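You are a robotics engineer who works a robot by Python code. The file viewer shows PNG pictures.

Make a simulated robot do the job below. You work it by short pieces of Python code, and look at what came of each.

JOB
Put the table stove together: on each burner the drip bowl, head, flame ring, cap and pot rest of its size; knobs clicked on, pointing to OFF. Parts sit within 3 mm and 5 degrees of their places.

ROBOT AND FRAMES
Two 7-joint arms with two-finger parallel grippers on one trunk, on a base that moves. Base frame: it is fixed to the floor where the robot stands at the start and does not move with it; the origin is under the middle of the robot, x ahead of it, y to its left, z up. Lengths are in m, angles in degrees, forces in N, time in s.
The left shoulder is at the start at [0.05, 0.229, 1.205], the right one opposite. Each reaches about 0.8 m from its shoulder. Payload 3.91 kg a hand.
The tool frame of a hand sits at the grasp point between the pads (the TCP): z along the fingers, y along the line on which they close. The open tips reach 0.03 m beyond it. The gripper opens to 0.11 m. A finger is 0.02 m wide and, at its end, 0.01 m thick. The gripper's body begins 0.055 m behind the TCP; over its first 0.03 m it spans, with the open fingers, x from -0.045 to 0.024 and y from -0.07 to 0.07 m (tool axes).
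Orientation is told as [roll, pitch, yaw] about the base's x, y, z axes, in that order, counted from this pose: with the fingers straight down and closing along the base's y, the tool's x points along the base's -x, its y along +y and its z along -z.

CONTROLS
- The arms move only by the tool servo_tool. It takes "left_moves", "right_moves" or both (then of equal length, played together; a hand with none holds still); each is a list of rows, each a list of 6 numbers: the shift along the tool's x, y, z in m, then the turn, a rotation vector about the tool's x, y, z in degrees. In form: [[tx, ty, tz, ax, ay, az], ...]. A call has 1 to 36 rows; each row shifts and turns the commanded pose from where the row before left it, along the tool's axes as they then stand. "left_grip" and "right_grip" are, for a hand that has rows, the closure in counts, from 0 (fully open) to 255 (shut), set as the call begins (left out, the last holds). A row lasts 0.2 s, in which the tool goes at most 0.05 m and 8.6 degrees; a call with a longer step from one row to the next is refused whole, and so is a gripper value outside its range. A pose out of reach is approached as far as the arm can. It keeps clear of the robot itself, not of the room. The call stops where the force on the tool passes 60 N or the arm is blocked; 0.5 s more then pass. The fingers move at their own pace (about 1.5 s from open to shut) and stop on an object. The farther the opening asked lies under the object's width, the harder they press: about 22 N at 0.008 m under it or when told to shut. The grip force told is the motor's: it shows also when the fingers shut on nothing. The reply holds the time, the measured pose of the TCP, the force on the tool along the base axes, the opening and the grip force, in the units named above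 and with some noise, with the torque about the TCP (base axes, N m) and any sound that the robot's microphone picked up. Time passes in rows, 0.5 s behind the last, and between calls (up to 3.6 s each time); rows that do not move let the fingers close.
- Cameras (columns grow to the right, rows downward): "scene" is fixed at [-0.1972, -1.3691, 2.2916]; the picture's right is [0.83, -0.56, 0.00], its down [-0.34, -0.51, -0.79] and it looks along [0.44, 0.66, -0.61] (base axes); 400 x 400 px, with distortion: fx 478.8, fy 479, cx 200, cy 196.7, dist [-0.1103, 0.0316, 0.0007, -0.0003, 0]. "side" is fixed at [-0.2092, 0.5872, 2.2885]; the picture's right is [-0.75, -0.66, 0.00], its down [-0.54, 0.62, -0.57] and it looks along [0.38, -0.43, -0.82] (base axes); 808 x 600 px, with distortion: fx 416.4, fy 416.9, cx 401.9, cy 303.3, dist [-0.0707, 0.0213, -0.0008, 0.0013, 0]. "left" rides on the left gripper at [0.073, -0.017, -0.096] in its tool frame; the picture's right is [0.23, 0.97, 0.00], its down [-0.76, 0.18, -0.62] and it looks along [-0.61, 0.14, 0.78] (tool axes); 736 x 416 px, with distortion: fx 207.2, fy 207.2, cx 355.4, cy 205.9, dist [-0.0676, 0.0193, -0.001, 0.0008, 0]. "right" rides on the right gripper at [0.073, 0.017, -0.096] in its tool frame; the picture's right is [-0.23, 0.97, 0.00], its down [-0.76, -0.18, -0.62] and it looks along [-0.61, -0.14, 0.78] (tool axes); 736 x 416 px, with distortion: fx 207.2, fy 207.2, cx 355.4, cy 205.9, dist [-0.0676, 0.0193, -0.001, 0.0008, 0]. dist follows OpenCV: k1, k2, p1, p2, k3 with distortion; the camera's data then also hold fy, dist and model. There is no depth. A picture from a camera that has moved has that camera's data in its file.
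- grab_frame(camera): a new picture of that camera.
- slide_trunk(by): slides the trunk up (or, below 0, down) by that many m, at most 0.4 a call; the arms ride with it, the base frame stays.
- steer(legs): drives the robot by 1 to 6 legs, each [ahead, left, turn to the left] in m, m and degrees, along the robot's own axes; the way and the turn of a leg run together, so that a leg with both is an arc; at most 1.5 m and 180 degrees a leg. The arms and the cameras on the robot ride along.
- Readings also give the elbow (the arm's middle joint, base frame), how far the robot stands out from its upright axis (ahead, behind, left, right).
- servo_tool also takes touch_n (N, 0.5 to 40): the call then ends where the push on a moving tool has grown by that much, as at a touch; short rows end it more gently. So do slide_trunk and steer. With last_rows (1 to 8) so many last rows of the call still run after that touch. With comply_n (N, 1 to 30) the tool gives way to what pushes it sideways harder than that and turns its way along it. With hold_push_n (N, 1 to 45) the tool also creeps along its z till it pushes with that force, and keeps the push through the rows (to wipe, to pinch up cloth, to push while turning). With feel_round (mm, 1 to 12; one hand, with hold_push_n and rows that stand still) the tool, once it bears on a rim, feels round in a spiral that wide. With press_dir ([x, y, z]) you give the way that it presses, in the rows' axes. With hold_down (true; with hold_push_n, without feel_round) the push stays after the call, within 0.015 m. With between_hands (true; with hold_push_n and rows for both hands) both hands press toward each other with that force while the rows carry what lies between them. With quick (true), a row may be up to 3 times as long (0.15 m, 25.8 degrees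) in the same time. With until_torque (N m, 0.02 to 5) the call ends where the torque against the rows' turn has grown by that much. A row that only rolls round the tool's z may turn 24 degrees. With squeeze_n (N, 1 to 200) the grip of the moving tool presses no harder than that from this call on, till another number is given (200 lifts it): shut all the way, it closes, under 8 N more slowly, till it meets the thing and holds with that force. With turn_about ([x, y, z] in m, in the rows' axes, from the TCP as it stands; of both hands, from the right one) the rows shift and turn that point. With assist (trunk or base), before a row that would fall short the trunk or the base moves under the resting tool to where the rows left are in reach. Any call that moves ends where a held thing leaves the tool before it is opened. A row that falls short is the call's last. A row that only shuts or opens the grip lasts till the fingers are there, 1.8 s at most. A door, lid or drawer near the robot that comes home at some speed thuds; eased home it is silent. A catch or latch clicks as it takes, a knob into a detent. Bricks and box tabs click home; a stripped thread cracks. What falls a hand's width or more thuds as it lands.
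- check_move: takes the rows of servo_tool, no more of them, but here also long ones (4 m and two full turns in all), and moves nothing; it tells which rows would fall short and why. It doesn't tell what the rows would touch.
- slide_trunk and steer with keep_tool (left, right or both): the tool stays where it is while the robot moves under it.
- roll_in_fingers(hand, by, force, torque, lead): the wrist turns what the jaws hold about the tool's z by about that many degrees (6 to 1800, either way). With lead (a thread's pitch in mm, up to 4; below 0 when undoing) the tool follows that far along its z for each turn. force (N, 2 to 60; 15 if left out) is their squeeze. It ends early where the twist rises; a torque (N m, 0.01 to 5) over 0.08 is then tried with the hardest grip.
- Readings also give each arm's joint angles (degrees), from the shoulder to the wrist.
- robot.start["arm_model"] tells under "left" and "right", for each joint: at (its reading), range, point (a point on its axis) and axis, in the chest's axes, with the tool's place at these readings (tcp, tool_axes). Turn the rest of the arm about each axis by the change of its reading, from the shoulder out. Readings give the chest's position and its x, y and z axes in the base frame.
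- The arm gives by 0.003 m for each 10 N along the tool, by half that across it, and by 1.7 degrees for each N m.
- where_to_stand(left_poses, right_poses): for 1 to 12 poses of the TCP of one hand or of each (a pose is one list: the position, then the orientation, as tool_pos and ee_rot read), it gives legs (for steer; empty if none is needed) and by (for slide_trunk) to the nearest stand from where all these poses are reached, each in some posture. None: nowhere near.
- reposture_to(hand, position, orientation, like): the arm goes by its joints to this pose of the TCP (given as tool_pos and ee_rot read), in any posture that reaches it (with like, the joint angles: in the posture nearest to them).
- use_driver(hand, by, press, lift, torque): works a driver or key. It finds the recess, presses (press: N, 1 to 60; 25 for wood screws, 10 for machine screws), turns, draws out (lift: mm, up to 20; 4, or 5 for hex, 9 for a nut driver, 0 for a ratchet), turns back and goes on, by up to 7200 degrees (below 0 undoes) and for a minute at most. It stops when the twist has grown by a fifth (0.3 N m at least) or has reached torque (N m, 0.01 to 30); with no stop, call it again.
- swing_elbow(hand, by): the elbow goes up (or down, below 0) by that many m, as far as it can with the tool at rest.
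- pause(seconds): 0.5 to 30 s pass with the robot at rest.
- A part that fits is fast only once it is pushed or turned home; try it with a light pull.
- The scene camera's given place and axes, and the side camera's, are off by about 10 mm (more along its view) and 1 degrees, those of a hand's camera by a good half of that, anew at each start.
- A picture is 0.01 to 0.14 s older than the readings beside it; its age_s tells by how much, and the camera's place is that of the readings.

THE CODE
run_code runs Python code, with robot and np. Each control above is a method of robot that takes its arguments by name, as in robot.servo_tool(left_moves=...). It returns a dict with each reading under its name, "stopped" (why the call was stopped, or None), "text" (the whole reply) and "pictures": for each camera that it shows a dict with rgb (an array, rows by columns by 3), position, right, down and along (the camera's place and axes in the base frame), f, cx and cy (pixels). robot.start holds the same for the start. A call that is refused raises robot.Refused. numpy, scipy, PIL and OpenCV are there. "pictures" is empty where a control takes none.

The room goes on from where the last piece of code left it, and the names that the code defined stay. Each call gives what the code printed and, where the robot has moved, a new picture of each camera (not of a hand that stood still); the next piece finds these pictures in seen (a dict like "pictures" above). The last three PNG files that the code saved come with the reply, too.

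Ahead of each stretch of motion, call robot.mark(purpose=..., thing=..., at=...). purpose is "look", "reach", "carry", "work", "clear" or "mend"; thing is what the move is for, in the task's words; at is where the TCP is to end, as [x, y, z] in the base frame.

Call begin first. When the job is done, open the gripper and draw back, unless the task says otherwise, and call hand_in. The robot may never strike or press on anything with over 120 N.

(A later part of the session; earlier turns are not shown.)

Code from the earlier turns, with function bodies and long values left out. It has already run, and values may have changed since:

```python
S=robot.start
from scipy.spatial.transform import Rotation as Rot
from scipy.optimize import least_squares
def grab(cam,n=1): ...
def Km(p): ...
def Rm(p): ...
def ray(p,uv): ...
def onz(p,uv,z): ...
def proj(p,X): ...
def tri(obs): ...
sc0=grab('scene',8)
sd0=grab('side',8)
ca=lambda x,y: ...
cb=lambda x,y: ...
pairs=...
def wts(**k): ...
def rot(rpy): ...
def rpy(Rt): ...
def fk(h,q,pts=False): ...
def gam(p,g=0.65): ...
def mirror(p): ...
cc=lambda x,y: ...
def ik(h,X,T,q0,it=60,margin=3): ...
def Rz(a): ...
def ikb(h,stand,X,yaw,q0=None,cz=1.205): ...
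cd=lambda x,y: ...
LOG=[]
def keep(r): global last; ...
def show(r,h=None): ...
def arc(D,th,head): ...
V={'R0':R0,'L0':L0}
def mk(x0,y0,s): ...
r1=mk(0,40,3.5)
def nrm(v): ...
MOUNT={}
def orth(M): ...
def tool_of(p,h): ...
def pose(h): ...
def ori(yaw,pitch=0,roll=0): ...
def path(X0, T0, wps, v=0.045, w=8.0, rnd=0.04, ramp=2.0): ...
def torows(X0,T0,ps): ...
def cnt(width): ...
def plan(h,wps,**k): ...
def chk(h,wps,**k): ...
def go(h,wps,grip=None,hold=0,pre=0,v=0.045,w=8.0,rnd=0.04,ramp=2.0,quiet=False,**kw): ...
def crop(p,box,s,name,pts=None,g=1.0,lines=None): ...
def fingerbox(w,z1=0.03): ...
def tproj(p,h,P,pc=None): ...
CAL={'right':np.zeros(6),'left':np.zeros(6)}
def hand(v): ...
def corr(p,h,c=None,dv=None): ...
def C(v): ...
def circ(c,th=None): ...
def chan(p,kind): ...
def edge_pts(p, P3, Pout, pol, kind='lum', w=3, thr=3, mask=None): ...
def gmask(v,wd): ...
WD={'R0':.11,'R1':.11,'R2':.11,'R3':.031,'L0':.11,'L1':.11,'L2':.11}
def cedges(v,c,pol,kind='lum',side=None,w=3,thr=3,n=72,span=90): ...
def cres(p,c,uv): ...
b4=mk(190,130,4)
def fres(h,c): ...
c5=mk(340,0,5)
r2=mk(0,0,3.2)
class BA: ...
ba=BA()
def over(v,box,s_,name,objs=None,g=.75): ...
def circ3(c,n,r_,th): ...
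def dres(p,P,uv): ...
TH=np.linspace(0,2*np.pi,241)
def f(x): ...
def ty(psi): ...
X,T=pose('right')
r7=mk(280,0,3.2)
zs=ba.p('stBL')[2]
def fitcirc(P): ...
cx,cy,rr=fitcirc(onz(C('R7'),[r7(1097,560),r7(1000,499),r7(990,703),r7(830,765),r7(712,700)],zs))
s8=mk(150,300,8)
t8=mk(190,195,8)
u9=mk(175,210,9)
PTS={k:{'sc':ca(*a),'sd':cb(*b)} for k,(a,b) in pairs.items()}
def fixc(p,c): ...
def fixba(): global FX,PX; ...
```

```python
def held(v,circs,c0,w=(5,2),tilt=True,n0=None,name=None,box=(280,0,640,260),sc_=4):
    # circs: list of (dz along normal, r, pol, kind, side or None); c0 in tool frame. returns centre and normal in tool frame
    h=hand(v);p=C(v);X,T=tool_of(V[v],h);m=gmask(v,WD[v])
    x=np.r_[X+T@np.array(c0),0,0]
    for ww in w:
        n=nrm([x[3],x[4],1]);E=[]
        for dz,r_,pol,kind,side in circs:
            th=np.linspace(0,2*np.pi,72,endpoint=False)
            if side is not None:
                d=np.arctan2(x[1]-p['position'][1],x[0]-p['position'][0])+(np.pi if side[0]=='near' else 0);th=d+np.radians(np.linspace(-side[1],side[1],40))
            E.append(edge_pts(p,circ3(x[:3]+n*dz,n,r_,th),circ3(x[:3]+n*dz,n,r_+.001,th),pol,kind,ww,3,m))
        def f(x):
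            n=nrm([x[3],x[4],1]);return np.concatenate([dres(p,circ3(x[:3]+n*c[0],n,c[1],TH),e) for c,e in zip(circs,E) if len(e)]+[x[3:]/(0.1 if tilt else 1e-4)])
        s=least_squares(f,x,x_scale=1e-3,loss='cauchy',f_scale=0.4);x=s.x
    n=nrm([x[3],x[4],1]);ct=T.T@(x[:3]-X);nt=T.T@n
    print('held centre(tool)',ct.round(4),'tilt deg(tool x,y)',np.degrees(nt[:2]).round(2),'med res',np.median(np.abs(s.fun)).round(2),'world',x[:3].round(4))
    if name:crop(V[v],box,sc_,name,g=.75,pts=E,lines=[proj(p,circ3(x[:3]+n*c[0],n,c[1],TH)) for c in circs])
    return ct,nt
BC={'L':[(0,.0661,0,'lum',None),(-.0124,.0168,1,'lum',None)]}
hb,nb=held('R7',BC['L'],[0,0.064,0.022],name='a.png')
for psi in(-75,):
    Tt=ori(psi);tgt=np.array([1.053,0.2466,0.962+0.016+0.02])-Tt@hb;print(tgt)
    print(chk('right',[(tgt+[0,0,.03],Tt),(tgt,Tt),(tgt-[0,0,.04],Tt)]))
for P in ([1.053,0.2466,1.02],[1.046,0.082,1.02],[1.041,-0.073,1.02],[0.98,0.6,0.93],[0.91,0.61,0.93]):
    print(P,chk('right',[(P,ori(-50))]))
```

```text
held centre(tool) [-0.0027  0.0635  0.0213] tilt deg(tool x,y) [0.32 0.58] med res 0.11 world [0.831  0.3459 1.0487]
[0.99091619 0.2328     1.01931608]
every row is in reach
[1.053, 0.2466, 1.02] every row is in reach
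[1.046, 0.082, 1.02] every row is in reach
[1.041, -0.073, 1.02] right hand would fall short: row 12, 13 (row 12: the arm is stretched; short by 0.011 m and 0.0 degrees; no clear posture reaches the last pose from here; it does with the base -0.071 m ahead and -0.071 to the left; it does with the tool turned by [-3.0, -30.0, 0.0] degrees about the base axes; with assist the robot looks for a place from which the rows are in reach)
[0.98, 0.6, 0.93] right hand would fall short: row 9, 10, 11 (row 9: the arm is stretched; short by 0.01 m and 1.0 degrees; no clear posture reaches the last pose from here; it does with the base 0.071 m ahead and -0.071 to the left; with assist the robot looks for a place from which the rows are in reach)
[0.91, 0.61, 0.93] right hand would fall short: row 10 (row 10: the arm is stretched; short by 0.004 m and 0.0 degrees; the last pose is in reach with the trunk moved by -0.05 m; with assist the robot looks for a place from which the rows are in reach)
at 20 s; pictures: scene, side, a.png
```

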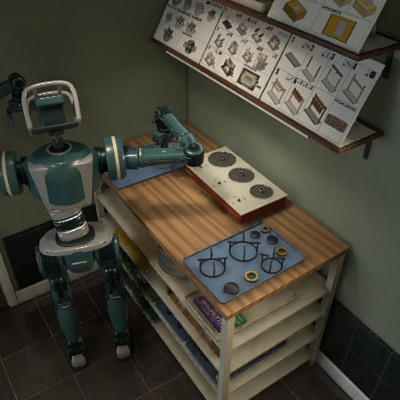

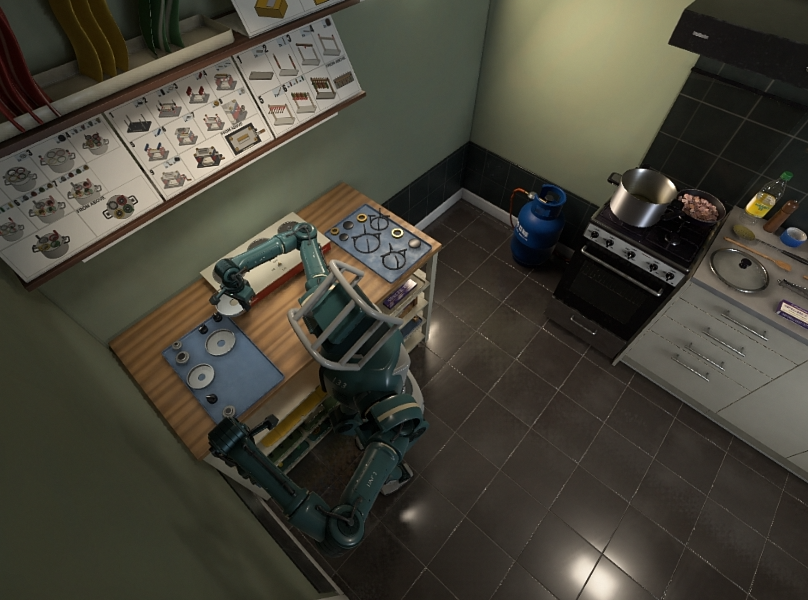

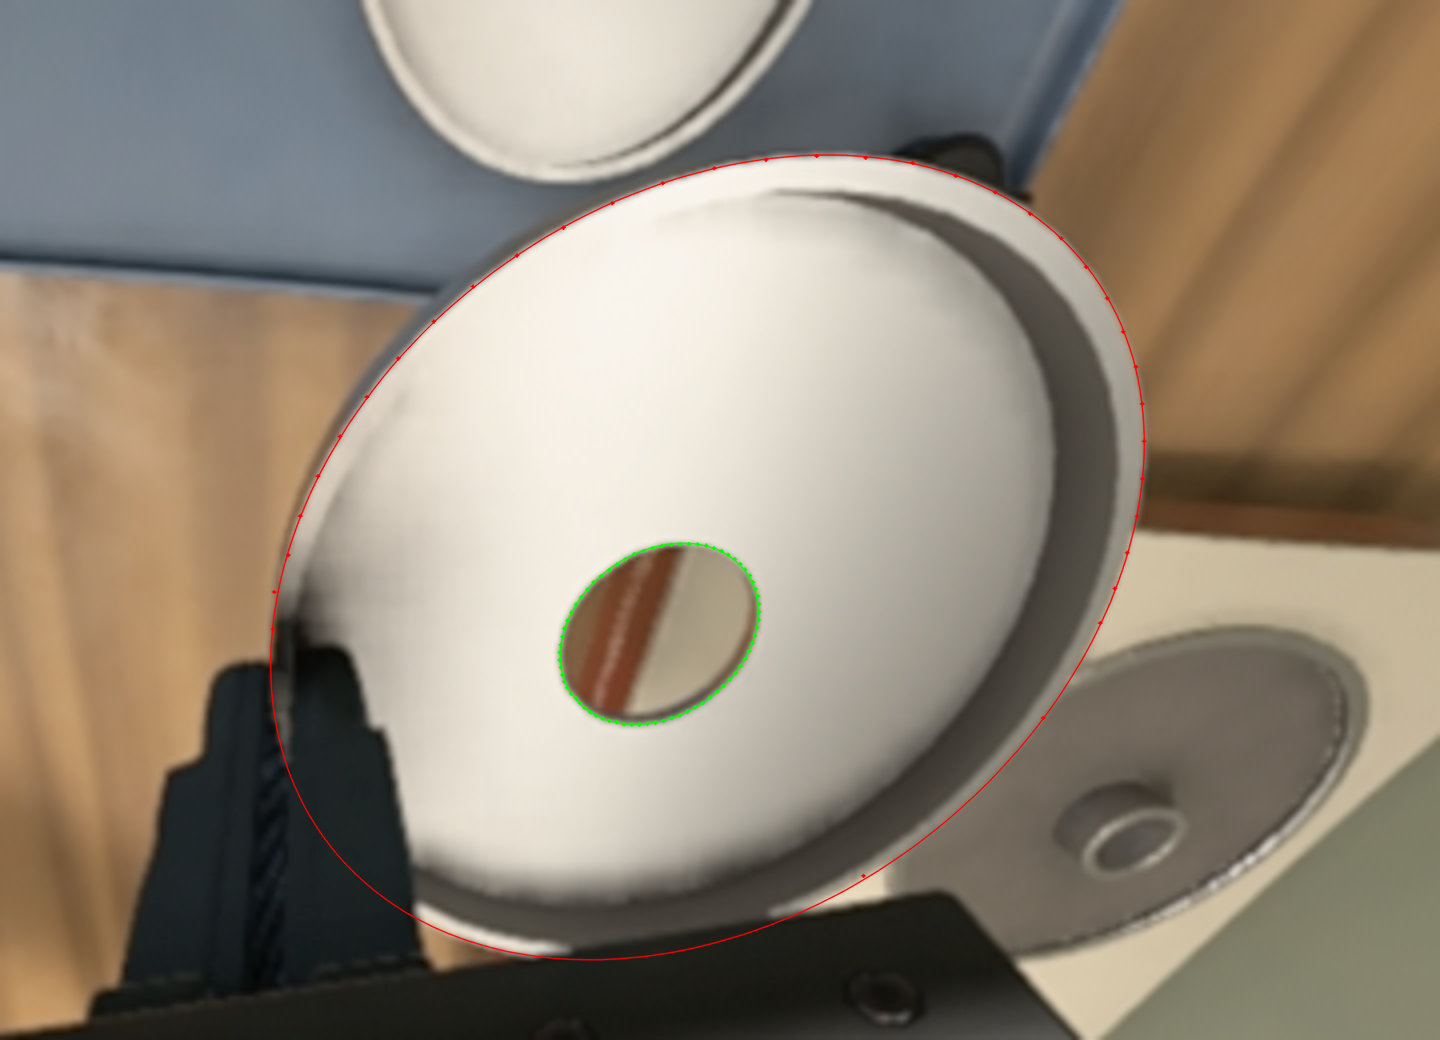

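```python
Tt=ori(-75);hole=hb+[0,0,.0124];camt=MOUNT['right'][0]+CAL['right'][:3]
def los(pt_tool,h_): d=pt_tool-camt;return pt_tool+d*h_/d[2]
tgt=np.array([1.053,0.2466,0.961])-Tt@los(hole,0.017);print(tgt)
go('right',[(tgt+[-0.03,0.01,0.03],Tt),(tgt,Tt)],v=0.04)
V['R8']=grab('right',8);WD['R8']=.004
crop(V['R8'],(280,0,736,280),3.2,'a.png',g=.8);crop(V['R8'],(405,120,485,195),12,'b.png',g=.8)
```

```text
[0.98262949 0.24062678 1.01171608]
t 22.0 stopped=None base=[0.2318, 0.2155, 70.6] chest=[0.235, 0.2182, 1.2039]
 right pos=[0.9808, 0.2388, 1.0122] rot=[0.1, 0.0, -74.8] F=[1.1, 0.6, -1.8] T=[-0.02, 0.05, 0.0] w=0.0026 gf=22.5 q=[87.4, 101.1, -88.6, 72.8, -89.3, 88.9, -62.7]
   ["right joints allow a turn about the tool's z of: [230.0, -110.0]", 'stops so far: 1']
   cam-pose [0.9829 0.2391 1.0135] [  0.15  -0.09 -74.83] 9 rows
at 22 s; pictures: scene, right, side, a.png, b.png
```

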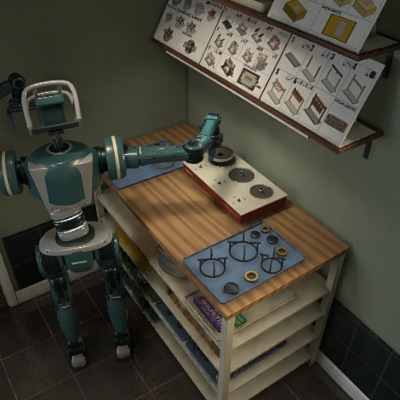

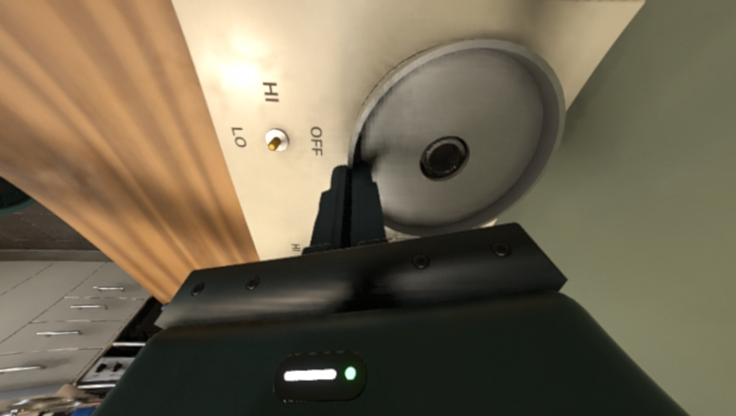

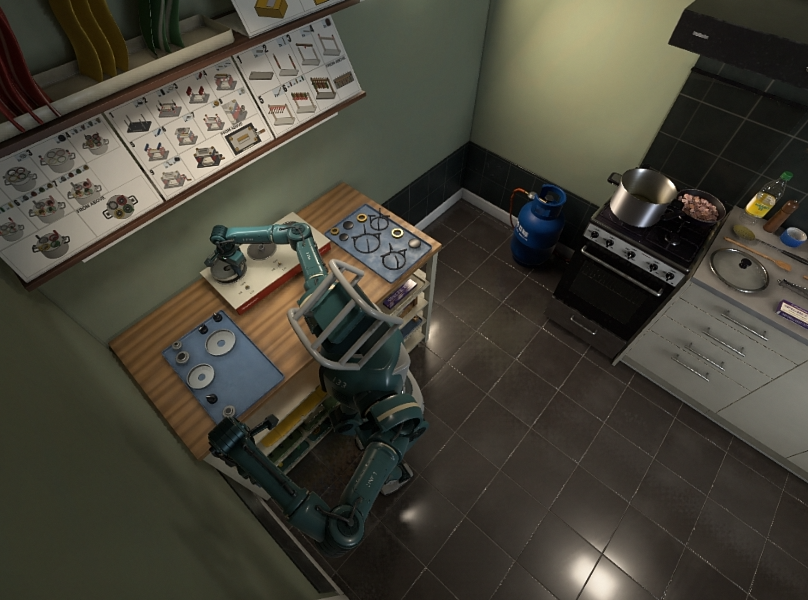

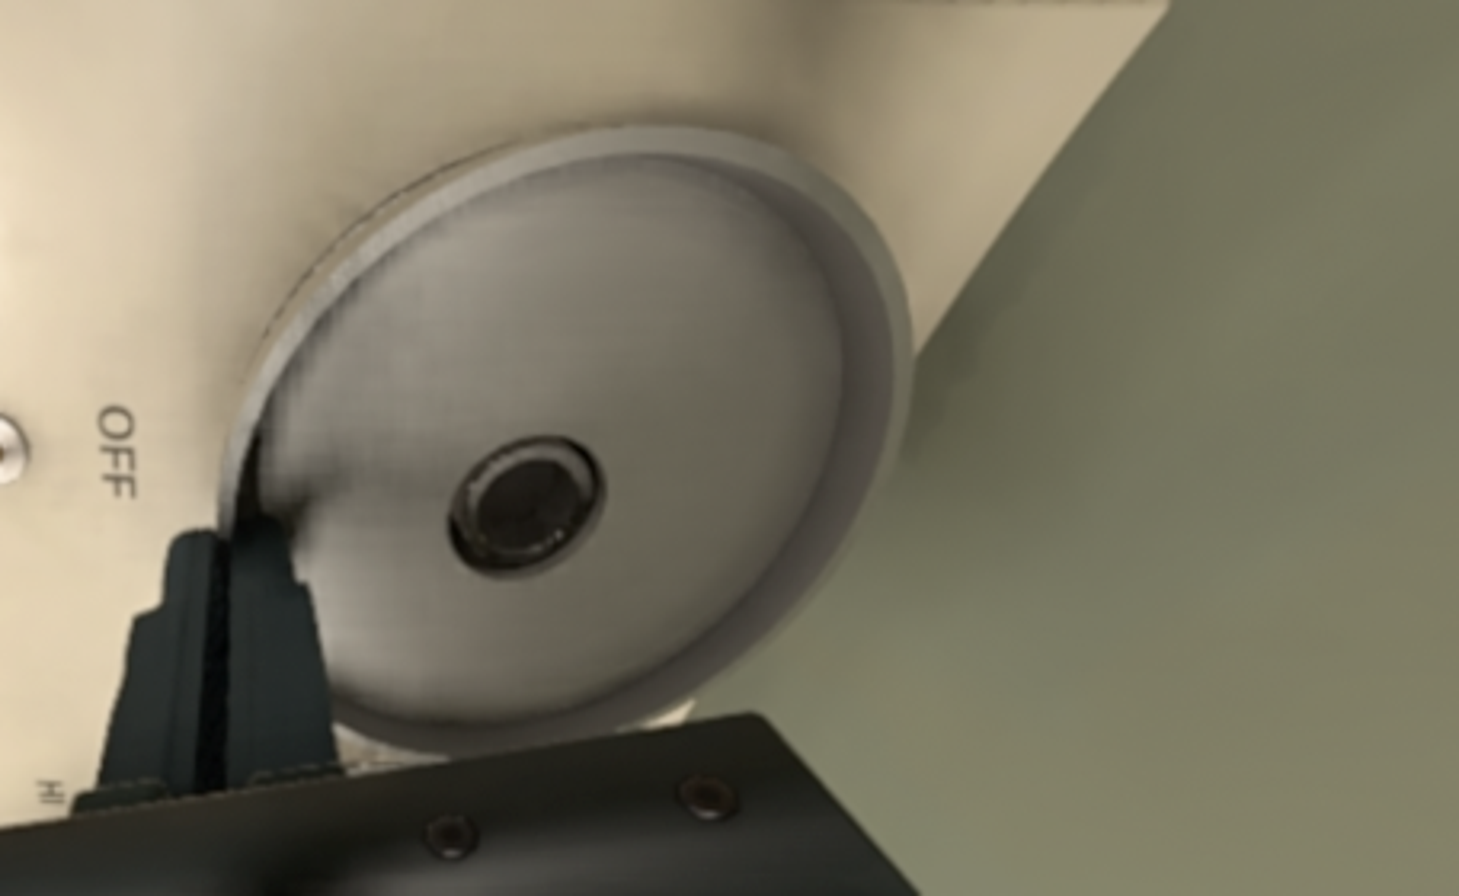

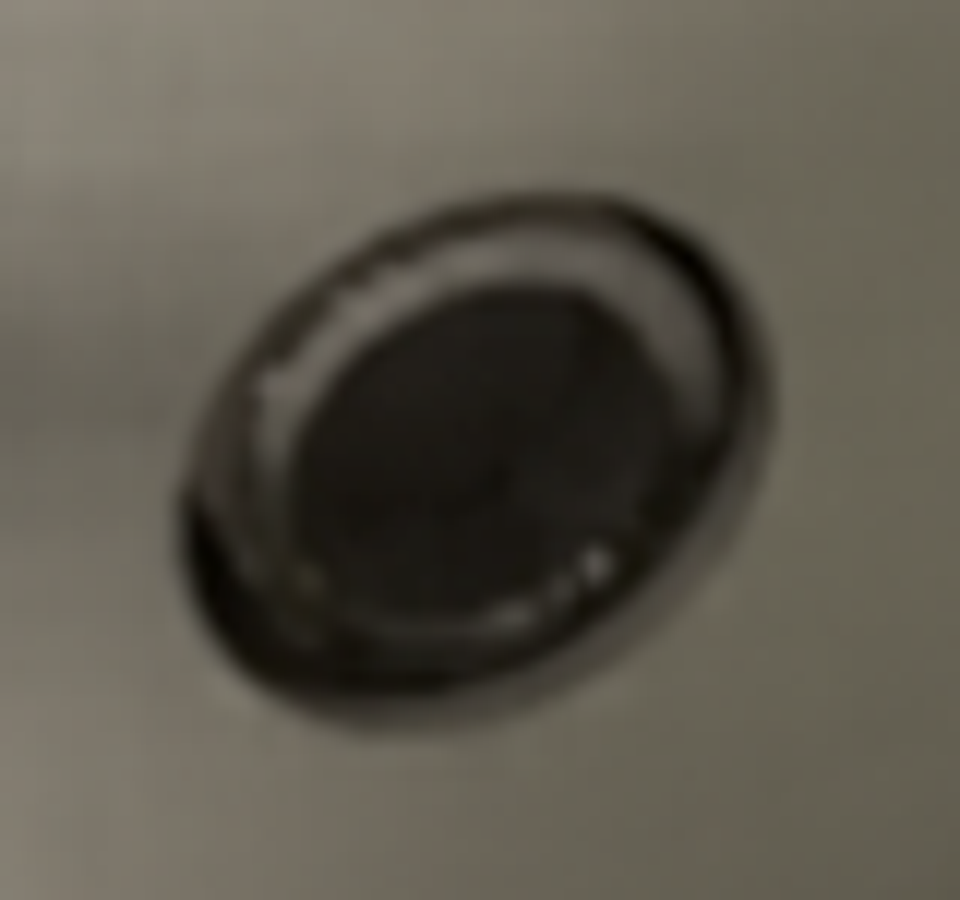

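```python
b12=mk(405,120,12);b9=mk(490,140,9);q8=mk(0,60,8)
ba.pt('tubeL',{'R8':b12(482,460),'R7':b9(668,635)});print(ba.p('tubeL'))
ba.pt('stBL',{'R8':r7(1172,4)});ba.po=[a for a in ba.po if not(a[1]=='stBL' and a[0] in('R1','R2'))]
ba.pt('HI1',{'R8':(270.7,91.3),'R2':q8(415,428),'R1':r1(191,367)})
ba.pt('LO1',{'R8':(238.7,137.5),'R2':q8(155,133),'R1':r1(99,268)})
ba.par.update({'bL.x':1.053,'bL.y':.2466,'bL.disk.z':.945,'bL.disk.r':.074,'bL.top.z':.961,'bL.top.r':.0115})
ba.obs('R7','bL','top',1,'lum',w=2,n=24);ba.obs('R8','bL','top',1,'lum',w=3,n=36,thr=2,side='near',span=100)
ba.obs('R7','bL','disk',1,'lum',w=3,side=0,span=110,thr=6)
ba.solve(verbose=False)
over('R7',(490,140,640,260),8,'a.png',objs=['bL']);over('R8',(405,120,485,195),10,'b.png',objs=['bL'])
crop(V['R8'],(220,70,340,170),10,'c.png',g=1.2)
```

```text
[1.05389826 0.24651228 0.96196799]
right cal mm [-1.47  0.93 -1.05] deg [-0.1   0.12 -0.19] sd [0.39 0.36 0.67] [0.05 0.07 0.04]
HI1 x=0.9225(0.5) y=0.2852(0.4) z=0.9464(0.9)
LO1 x=0.8897(0.5) y=0.2510(0.4) z=0.9469(0.8)
bL x=1.0523(0.5) y=0.2472(0.5) disk.z=0.9489(1.1) disk.r=0.0723(0.3) top.z=0.9637(1.0) top.r=0.0117(0.1)
bowlL x=0.6342(0.5) y=0.4953(0.3) hole.z=0.8859(0.9) hole.r=0.0166(0.1) rim.z=0.8981(1.0) rim.r=0.0661(0.2)
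bowlL2 x=0.6837(0.4) y=0.4697(0.4) hole.z=0.8848(0.9) hole.r=0.0168(0.1) rim.z=0.8971(0.8) rim.r=0.0661(0.2)
bowlM x=0.8306(0.7) y=0.4672(0.4) hole.z=0.8859(1.0) hole.r=0.0151(0.1) rim.z=0.8981(1.0) rim.r=0.0586(0.2)
bowlS x=0.7631(0.8) y=0.5994(0.6) hole.z=0.8876(1.1) hole.r=0.0132(0.1) rim.z=0.8996(1.0) rim.r=0.0494(0.2)
stBL x=1.1458(1.5) y=0.3387(0.5) z=0.9474(1.5)
stFL x=0.8716(9.1) y=0.3447(2.7) z=0.9416(7.2)
tubeL x=1.0528(1.0) y=0.2473(0.9) z=0.9642(1.6)
at 22 s; pictures: a.png, b.png, c.png
```

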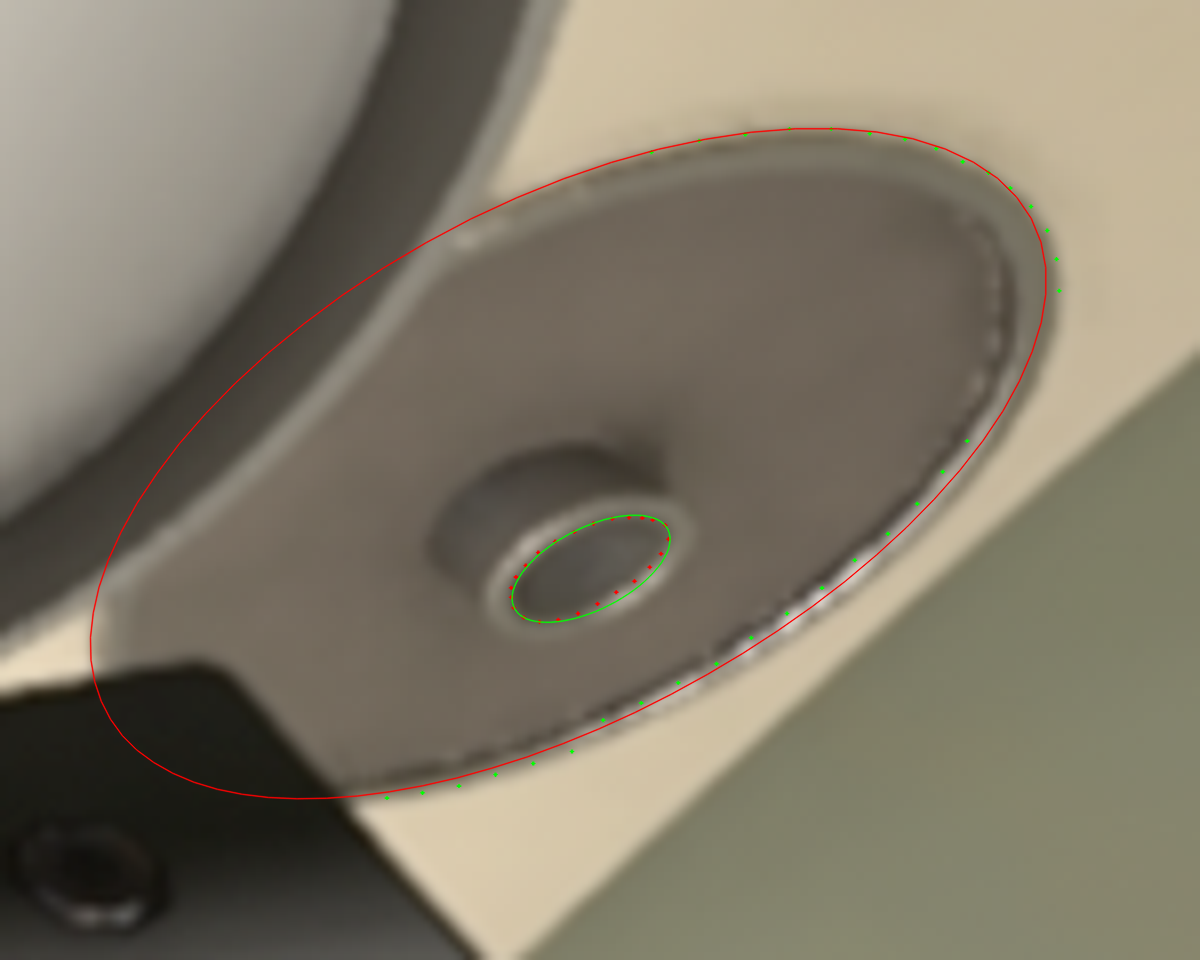

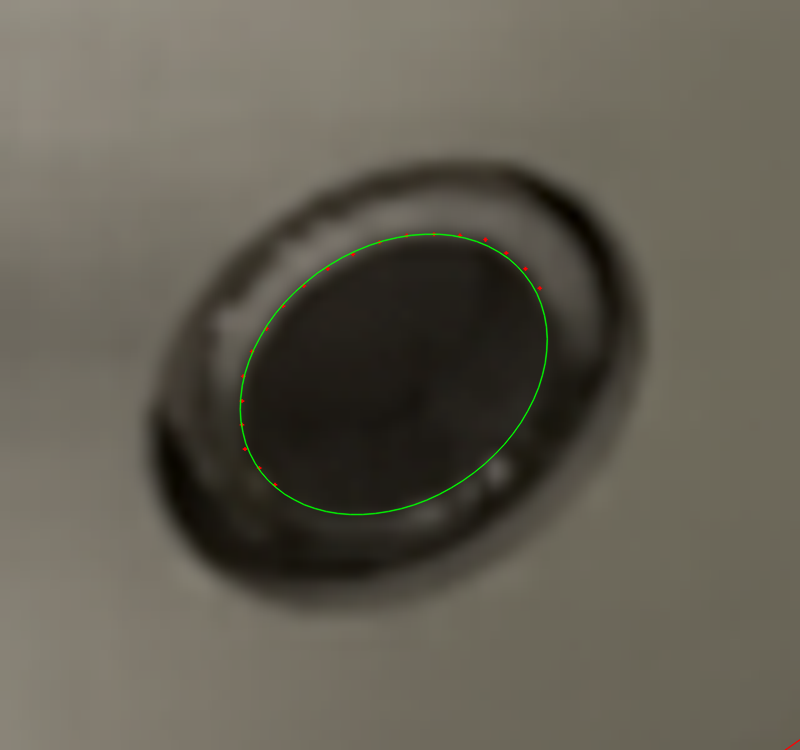

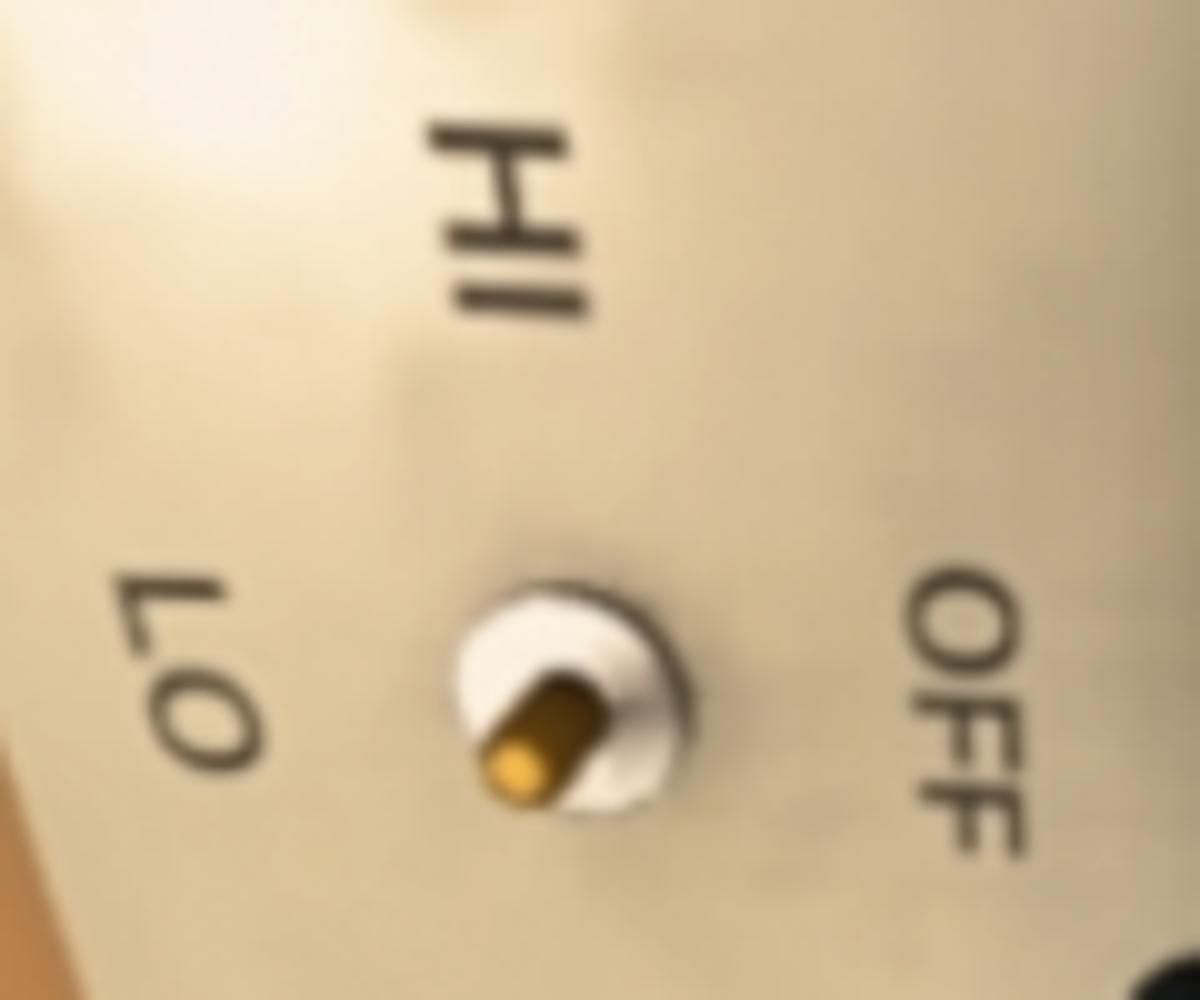

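```python
hb,nb=held('R8',BC['L'],hb)
tube=np.array([1.0525,0.2472])
X,T=pose('right');g=tube-(Tt@hb)[:2];print(g)
go('right',[([*g,1.005],Tt)],v=0.01,ramp=1)
X,T=pose('right');print('err',((X+T@hb)[:2]-tube)*1e3)
V['R9']=grab('right',6);WD['R9']=.004
over('R9',(405,120,485,195),10,'b.png',objs=['bL'])
```

```text
held centre(tool) [-0.0027  0.0635  0.0212] tilt deg(tool x,y) [0.38 0.44] med res 0.11 world [1.045  0.2531 0.9924]
[0.99043192 0.23338397]
t 23.1 stopped=None base=[0.2318, 0.2155, 70.6] chest=[0.2351, 0.2182, 1.2039]
 right pos=[0.9889, 0.2348, 1.0026] rot=[0.1, 0.0, -75.3] F=[-1.1, 0.8, -1.3] T=[-0.03, 0.06, -0.02] w=0.0026 gf=22.6 q=[86.7, 100.3, -89.8, 70.2, -88.5, 87.3, -64.0]
   ["right joints allow a turn about the tool's z of: [230.0, -100.0]", 'stops so far: 1']
   cam-pose [0.9884 0.2338 1.0031] [-3.000e-02 -6.000e-02 -7.535e+01] 3 rows
err [-1.96025016 -0.02699034]
at 23 s; pictures: scene, right, side, b.png
```

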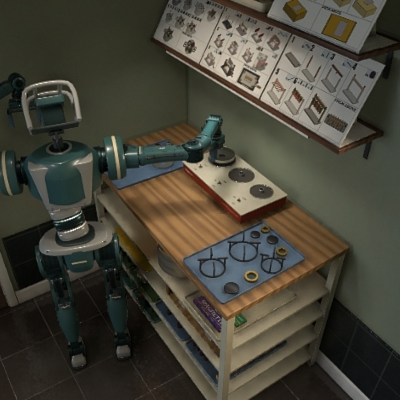

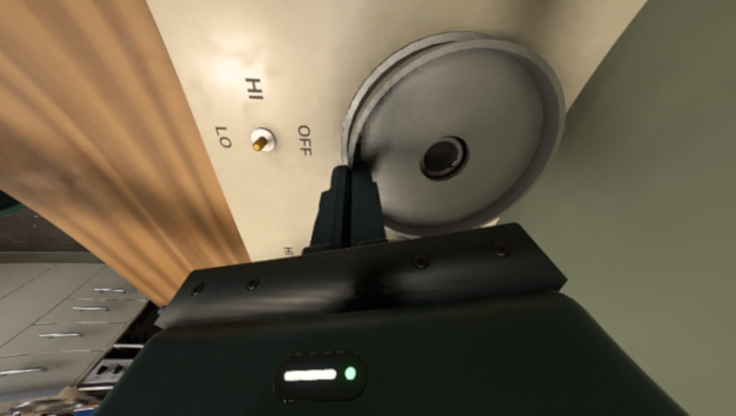

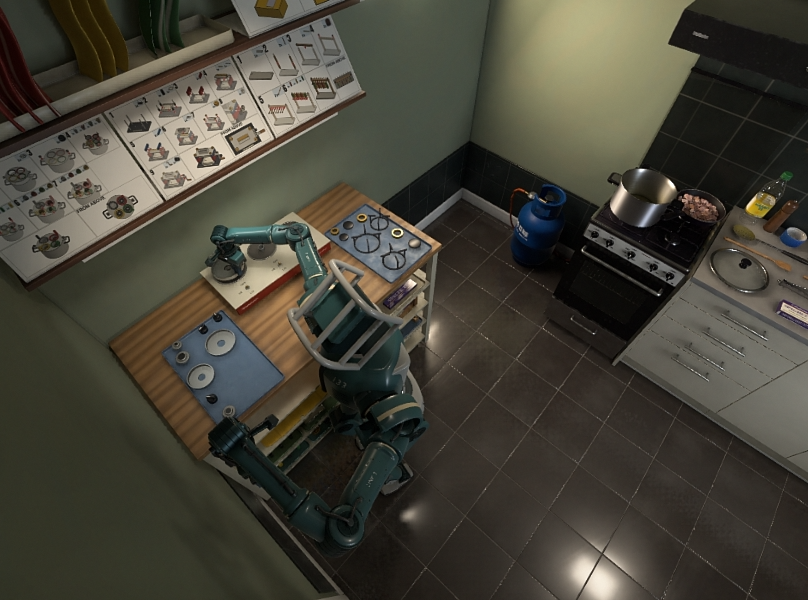

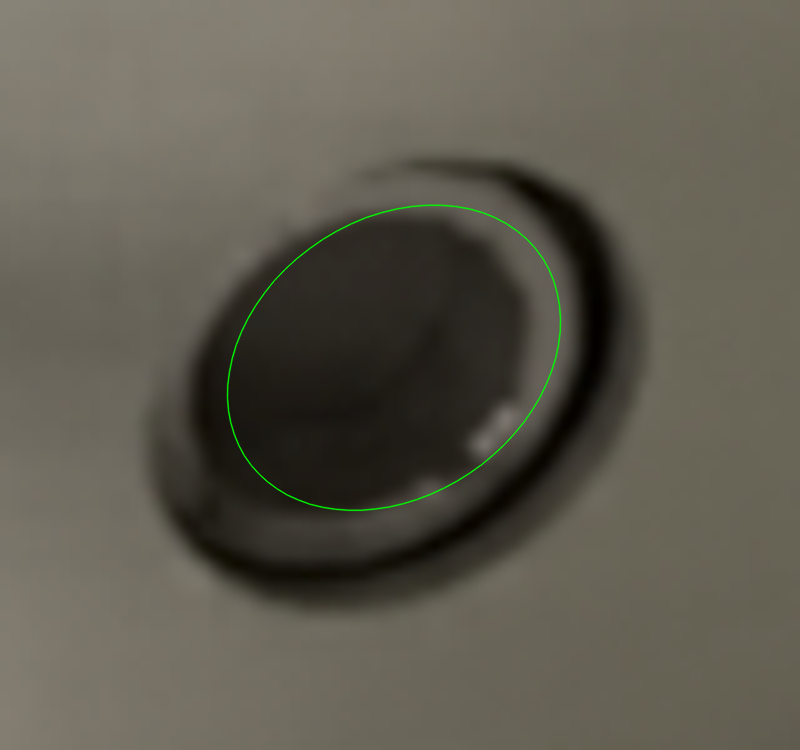

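```python
def setpose(p,h,X,T):
    q=dict(p);q['position']=X+T@MOUNT[h][0];q['right'],q['down'],q['along']=(T@MOUNT[h][1]).T;return q
def rmean(Ts,w=None): return Rot.from_matrix(np.array(Ts)).mean(w).as_matrix()
def readpose(r,h): return np.array(r[h+'_tool_pos']),rot(r[h+'_ee_rot'])
VR={'R0':S,'R1':LOG[0],'R2':LOG[1],'R3':LOG[2],'R4':LOG[3],'R5':LOG[4],'R6':LOG[5],'R7':LOG[8],'R8':LOG[9],'R9':LOG[10],'L0':S,'L1':LOG[0],'L2':LOG[1]}
VRAW=dict(V)
for v,r in VR.items():
    h=hand(v);a=tool_of(VRAW[v],h);b=readpose(r,h);print(v,((a[0]-b[0])*1e3).round(1),(rpy(a[1])-rpy(b[1])).round(2))
    V[v]=setpose(VRAW[v],h,(a[0]+b[0])/2,rmean([a[1],b[1]]))
CMD={'right':(np.array([0.9890,0.2338,1.0036]),rot([0.03,-0.03,-75.2])),'left':tool_of(V['L2'],'left')}
V['R9']=setpose(VRAW['R9'],'right',*CMD['right'])
V['R8']=setpose(VRAW['R8'],'right',CMD['right'][0]-[0.0075,-0.0057,-0.0085],tool_of(V['R8'],'right')[1])
def campose(h): return tool_of(robot.grab_frame(camera=h)['pictures'][h],h)
def meas(h,r=None):
    a=campose(h);b=readpose(r or last,h);return (a[0]+b[0])/2,rmean([a[1],b[1]])
def pose(h): return CMD[h][0].copy(),CMD[h][1].copy()
def go(h,wps,grip=None,hold=0,pre=0,v=0.045,w=8.0,rnd=0.04,ramp=2.0,gain=0.2,**kw):
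    X,T=pose(h);ps=path(X,T,wps,v=v,w=w,rnd=rnd,ramp=ramp) if wps else []
    rows=[[0.]*6]*pre+torows(X,T,ps)+[[0.]*6]*hold
    a={h+'_moves':rows}
    if grip is not None:a[h+'_grip']=int(grip)
    r=keep(robot.servo_tool(**a,**kw));Xm,Tm=meas(h,r);Xc,Tc=ps[-1] if ps else (X,T)
    special=any(k in kw for k in('hold_push_n','comply_n','feel_round'))
    if r['stopped'] and 'row' in r['stopped'] and "row's line" in r['stopped'] and not special:
        P=np.array([X]+[a for a,_ in ps]);best=None
        for i in range(len(P)-1):
            d=P[i+1]-P[i];t=np.clip((Xm-P[i])@d/(d@d+1e-15),0,1);q=P[i]+t*d
            if best is None or np.linalg.norm(q-Xm)<best[0]:best=(np.linalg.norm(q-Xm),q,ps[i][1])
        Xc,Tc=best[1],best[2];gain=0
    elif r['stopped'] or special: Xc,Tc=Xm,Tm
    e=Xm-Xc;er=Rot.from_matrix(Tm@Tc.T).as_rotvec()
    if np.linalg.norm(r[h+'_force'])>4 or not ps or np.linalg.norm(e)>0.004:gain=0
    CMD[h]=(Xc+gain*e,Rot.from_rotvec(gain*er).as_matrix()@Tc)
    print('t%.1f %drows'%(r['time_s'],len(rows)),'cmd',CMD[h][0].round(4),rpy(CMD[h][1]).round(1),'meas-cmd',(e*1e3).round(1),np.degrees(er).round(1),'F',r[h+'_force'],'M',r[h+'_wrist_torque'],'w',r[h+'_width'],'gf',r[h+'_gripper_force'],'\n    q',r[h+'_joint angles'],'chest',r['chest position'])
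    ex=[l for l in r['text'].split('\n') if not any(l.startswith(s) for s in ('time_s','left_','right_','trunk travel','robot x','stands','chest','stops so far','right joints allow','left joints allow'))]
    if ex:print('   ',ex)
    return r
def snap(v,n=6):
    h=hand(v);VRAW[v]=grab(h,n);V[v]=setpose(VRAW[v],h,*CMD[h]);WD[v]=last[h+'_width'];return V[v]
import inspect
SLK=[0.0006,0.0015]
def solve(s,h='right',cal=True,objs=None,verbose=False,slack=True,anchor=None):
    co=[o for o in s.co if objs is None or o[1] in objs];po=[o for o in s.po if objs is None or o[1] in objs]
    used={o[1] for o in co}|{o[1] for o in po}
    ks=[k for k in s.par if k.split('.')[0] in used];vs=sorted({o[0] for o in co+po});hs=sorted({hand(v) for v in vs}) if cal else []
    nv=len(vs) if slack else 0;TV={v:tool_of(V[v],hand(v)) for v in vs}
    x0=np.r_[[s.par[k] for k in ks],np.array([CAL[a] for a in hs]).ravel(),np.zeros(6*nv)];p0=np.array([s.par[k] for k in ks])
    def cam(v,c,d):
        h=hand(v);X,T=TV[v]
        if d is not None:X=X+d[:3];T=Rot.from_rotvec(d[3:]).as_matrix()@T
        q=dict(V[v]);q['position']=X+T@(MOUNT[h][0]+c[:3]);q['right'],q['down'],q['along']=(T@Rot.from_rotvec(c[3:]).as_matrix()@MOUNT[h][1]).T;return q
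    cache={}
    def f(x,rep=False):
        P=dict(zip(ks,x));cc_=dict(CAL);cc_.update({a:x[len(ks)+6*i:len(ks)+6*i+6] for i,a in enumerate(hs)})
        D=x[len(ks)+6*len(hs):].reshape(-1,6);R=[];cams={};key={}
        for i,v in enumerate(vs):
            key[v]=(v,cc_[hand(v)].tobytes(),D[i].tobytes() if slack else 0)
            if key[v] not in cache:cache[key[v]]=cam(v,cc_[hand(v)],D[i] if slack else None)
            cams[v]=cache[key[v]]
        for v,o,n,uv in co:
            c=s.c(o,n,P);k=(key[v],o,n,c.tobytes())
            if k not in cache:cache[k]=cres(cams[v],c,uv)
            e=cache[k];R.append(e/0.4*min(1,(20/len(uv))**.5))
            if rep:print('  ',v,o,n,len(e),'mean %.2f rms %.2f'%(e.mean(),e.std()))
        for v,n,uv in po:
            e=proj(cams[v],s.p(n,P))-uv;R.append(e/0.5)
            if rep and np.abs(e).max()>0.7:print('  ',v,n,e.round(1))
        for a in hs:R+=[fres(a,cc_[a])/0.7,cc_[a][:3]/0.004,cc_[a][3:]/0.008]
        wt=np.array([20 if v==anchor else 1 for v in vs[:nv]])[:,None]
        R+=[(D[:,:3]/SLK[0]*wt).ravel(),(D[:,3:]/SLK[1]).ravel(),(x[:len(ks)]-p0)/0.02]
        for k,(m,sg) in s.prior.items():
            if k in P:R.append([(P[k]-m)/sg])
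        return np.concatenate(R)
    r=least_squares(f,x0,x_scale=1e-3,loss='soft_l1',max_nfev=20)
    sd=np.sqrt(np.diag(np.linalg.inv(r.jac.T@r.jac)))
    s.par.update(dict(zip(ks,r.x)));s.sd=dict(zip(ks,sd));s.D=dict(zip(vs,r.x[len(ks)+6*len(hs):].reshape(-1,6)))
    for i,a in enumerate(hs):
        j=len(ks)+6*i;CAL[a]=r.x[j:j+6].copy();print(a,'cal mm',(CAL[a][:3]*1e3).round(2),'deg',np.degrees(CAL[a][3:]).round(2),'sd',(sd[j:j+3]*1e3).round(2),np.degrees(sd[j+3:j+6]).round(2))
    if verbose:f(r.x,True)
    print({v:(d[:3]*1e3).round(1).tolist() for v,d in s.D.items()})
    for o in sorted(used):print(o,' '.join('%s=%.4f(%.1f)'%(k.split('.',1)[1],s.par[k],s.sd[k]*1e3) for k in ks if k.split('.')[0]==o))
BA.solve=solve
ba.co=[o for o in ba.co if not(o[1]=='bL' and o[2]=='disk')];del ba.par['bL.disk.z'],ba.par['bL.disk.r']
ba.obs('R9','bL','top',1,'lum',w=4,n=36,thr=2)
b10=mk(405,120,10);ba.pt('tubeL',{'R9':b10(360,365)})
def blob(v,uv,rad):
    a=V[v]['rgb'].astype(float).mean(2);x,y=int(round(uv[0])),int(round(uv[1]));w=a[y-rad[1]:y+rad[1]+1,x-rad[0]:x+rad[0]+1]
    m=np.clip(np.median(w)*0.93-w,0,None);yy,xx=np.mgrid[-rad[1]:rad[1]+1,-rad[0]:rad[0]+1];return (x+(m*xx).sum()/m.sum(),y+(m*yy).sum()/m.sum())
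ba.pt('HI1',{'R8':blob('R8',(270.7,91.3),(13,15)),'R9':blob('R9',(254,89),(13,15))})
ba.pt('LO1',{'R8':blob('R8',(238.7,137.5),(11,15)),'R9':blob('R9',(223,137),(11,15))})
ba.solve(anchor='R9')
hb,nb=held('R9',BC['L'],hb)
over('R9',(405,120,485,195),10,'b.png',objs=['bL'])
```

```text
R0 [ 1.3  0.2 -0.8] [-0.03 -0.    0.01]
R1 [0.3 0.2 0.2] [-0.16 -0.09  0.12]
R2 [0.9 1.9 0.5] [-0.12 -0.04  0.08]
R3 [-1.1  0.3 -1.6] [ 0.02  0.07 -0.02]
R4 [ 0.2 -0.9 -0.1] [-0.03  0.08 -0.01]
R5 [ 1.   0.4 -0.2] [ 0.09 -0.02  0.03]
R6 [ 0.3  0.6 -1.1] [ 0.02  0.01 -0.04]
R7 [1.6 0.8 1. ] [-0.02  0.01 -0.07]
R8 [2.1 0.3 1.3] [ 0.05 -0.09 -0.03]
R9 [-0.5 -1.   0.5] [-0.13 -0.06 -0.05]
L0 [0.3 0.7 0.2] [-0.06 -0.01  0.03]
L1 [ 3.2  0.6 -1.6] [-0.05 -0.05  0.04]
L2 [-0.1  0.3 -1.6] [-0.19  0.02  0.02]
right cal mm [-1.99  1.22 -0.15] deg [-0.01  0.09 -0.07] sd [0.43 0.33 0.64] [0.07 0.09 0.07]
{'R0': [-0.1, -0.1, -0.1], 'R1': [0.1, 0.3, -0.0], 'R2': [1.1, -0.5, 0.1], 'R3': [-0.5, 0.1, -0.2], 'R4': [-0.2, -0.0, 0.7], 'R5': [0.1, -1.0, -0.0], 'R6': [-0.1, 0.8, -0.2], 'R7': [0.0, -0.1, 0.2], 'R8': [0.1, -1.5, 0.2], 'R9': [-0.0, 0.0, -0.0]}
HI1 x=0.9217(0.5) y=0.2836(0.4) z=0.9456(0.9)
LO1 x=0.8891(0.5) y=0.2502(0.4) z=0.9464(0.9)
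bL x=1.0509(0.5) y=0.2457(0.6) top.z=0.9624(1.1) top.r=0.0118(0.1)
bowlL x=0.6351(0.7) y=0.4951(0.4) hole.z=0.8844(1.1) hole.r=0.0167(0.1) rim.z=0.8967(1.1) rim.r=0.0663(0.2)
bowlL2 x=0.6838(0.7) y=0.4693(0.5) hole.z=0.8842(0.9) hole.r=0.0168(0.1) rim.z=0.8965(0.9) rim.r=0.0661(0.2)
bowlM x=0.8316(1.1) y=0.4664(0.4) hole.z=0.8846(1.0) hole.r=0.0151(0.1) rim.z=0.8968(1.0) rim.r=0.0587(0.2)
bowlS x=0.7646(1.2) y=0.5993(0.7) hole.z=0.8861(1.2) hole.r=0.0132(0.1) rim.z=0.8981(1.2) rim.r=0.0496(0.3)
stBL x=1.1438(1.7) y=0.3368(0.6) z=0.9461(1.7)
stFL x=0.8709(9.2) y=0.3440(2.7) z=0.9415(7.3)
tubeL x=1.0510(0.8) y=0.2463(0.8) z=0.9631(1.6)
held centre(tool) [-0.0034  0.0634  0.0222] tilt deg(tool x,y) [0.21 0.46] med res 0.15 world [1.0512 0.2467 0.9814]
at 23 s; pictures: b.png
```

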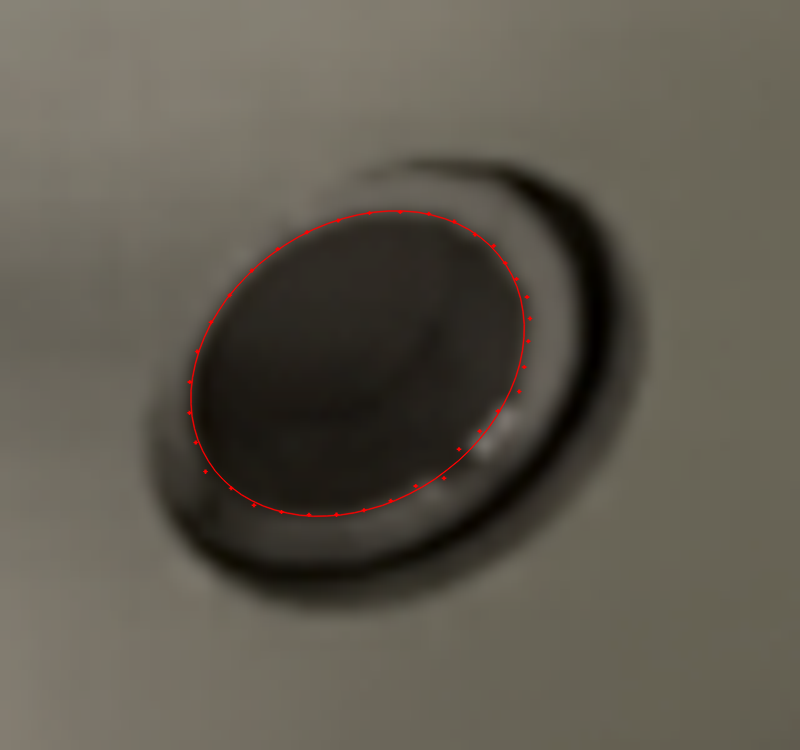

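```python
X,T=pose('right');g=X[:2]+[-0.0003,-0.0008]
go('right',[([*g,1.001],T),([*g,0.979],T)],v=0.004,ramp=0,rnd=0.001,touch_n=3)
snap('R10')
hb2,nb2=held('R10',BC['L'],hb,name='a.png')
```

```text
t25.0 7rows cmd [0.9887 0.233  0.984 ] [  0.   -0.  -75.2] meas-cmd [ 0.5  0.5 -0. ] [ 0.1 -0.1 -0.1] F [0.0, -0.9, 0.8] M [0.05, 0.03, -0.02] w 0.0026 gf 21.6 
    q [84.9, 100.0, -92.3, 69.9, -86.7, 83.4, -64.3] chest [0.2348, 0.2182, 1.2038]
    ["stopped in row 7 (right hand): the force on the tool changed by as much as was asked; the commanded pose now lies on the row's line, as far along as the tool got"]
held centre(tool) [-0.0034  0.0633  0.0218] tilt deg(tool x,y) [-0.19  0.05] med res 0.16 world [1.0508 0.2459 0.9622]
at 25 s; pictures: scene, right, side, a.png
```

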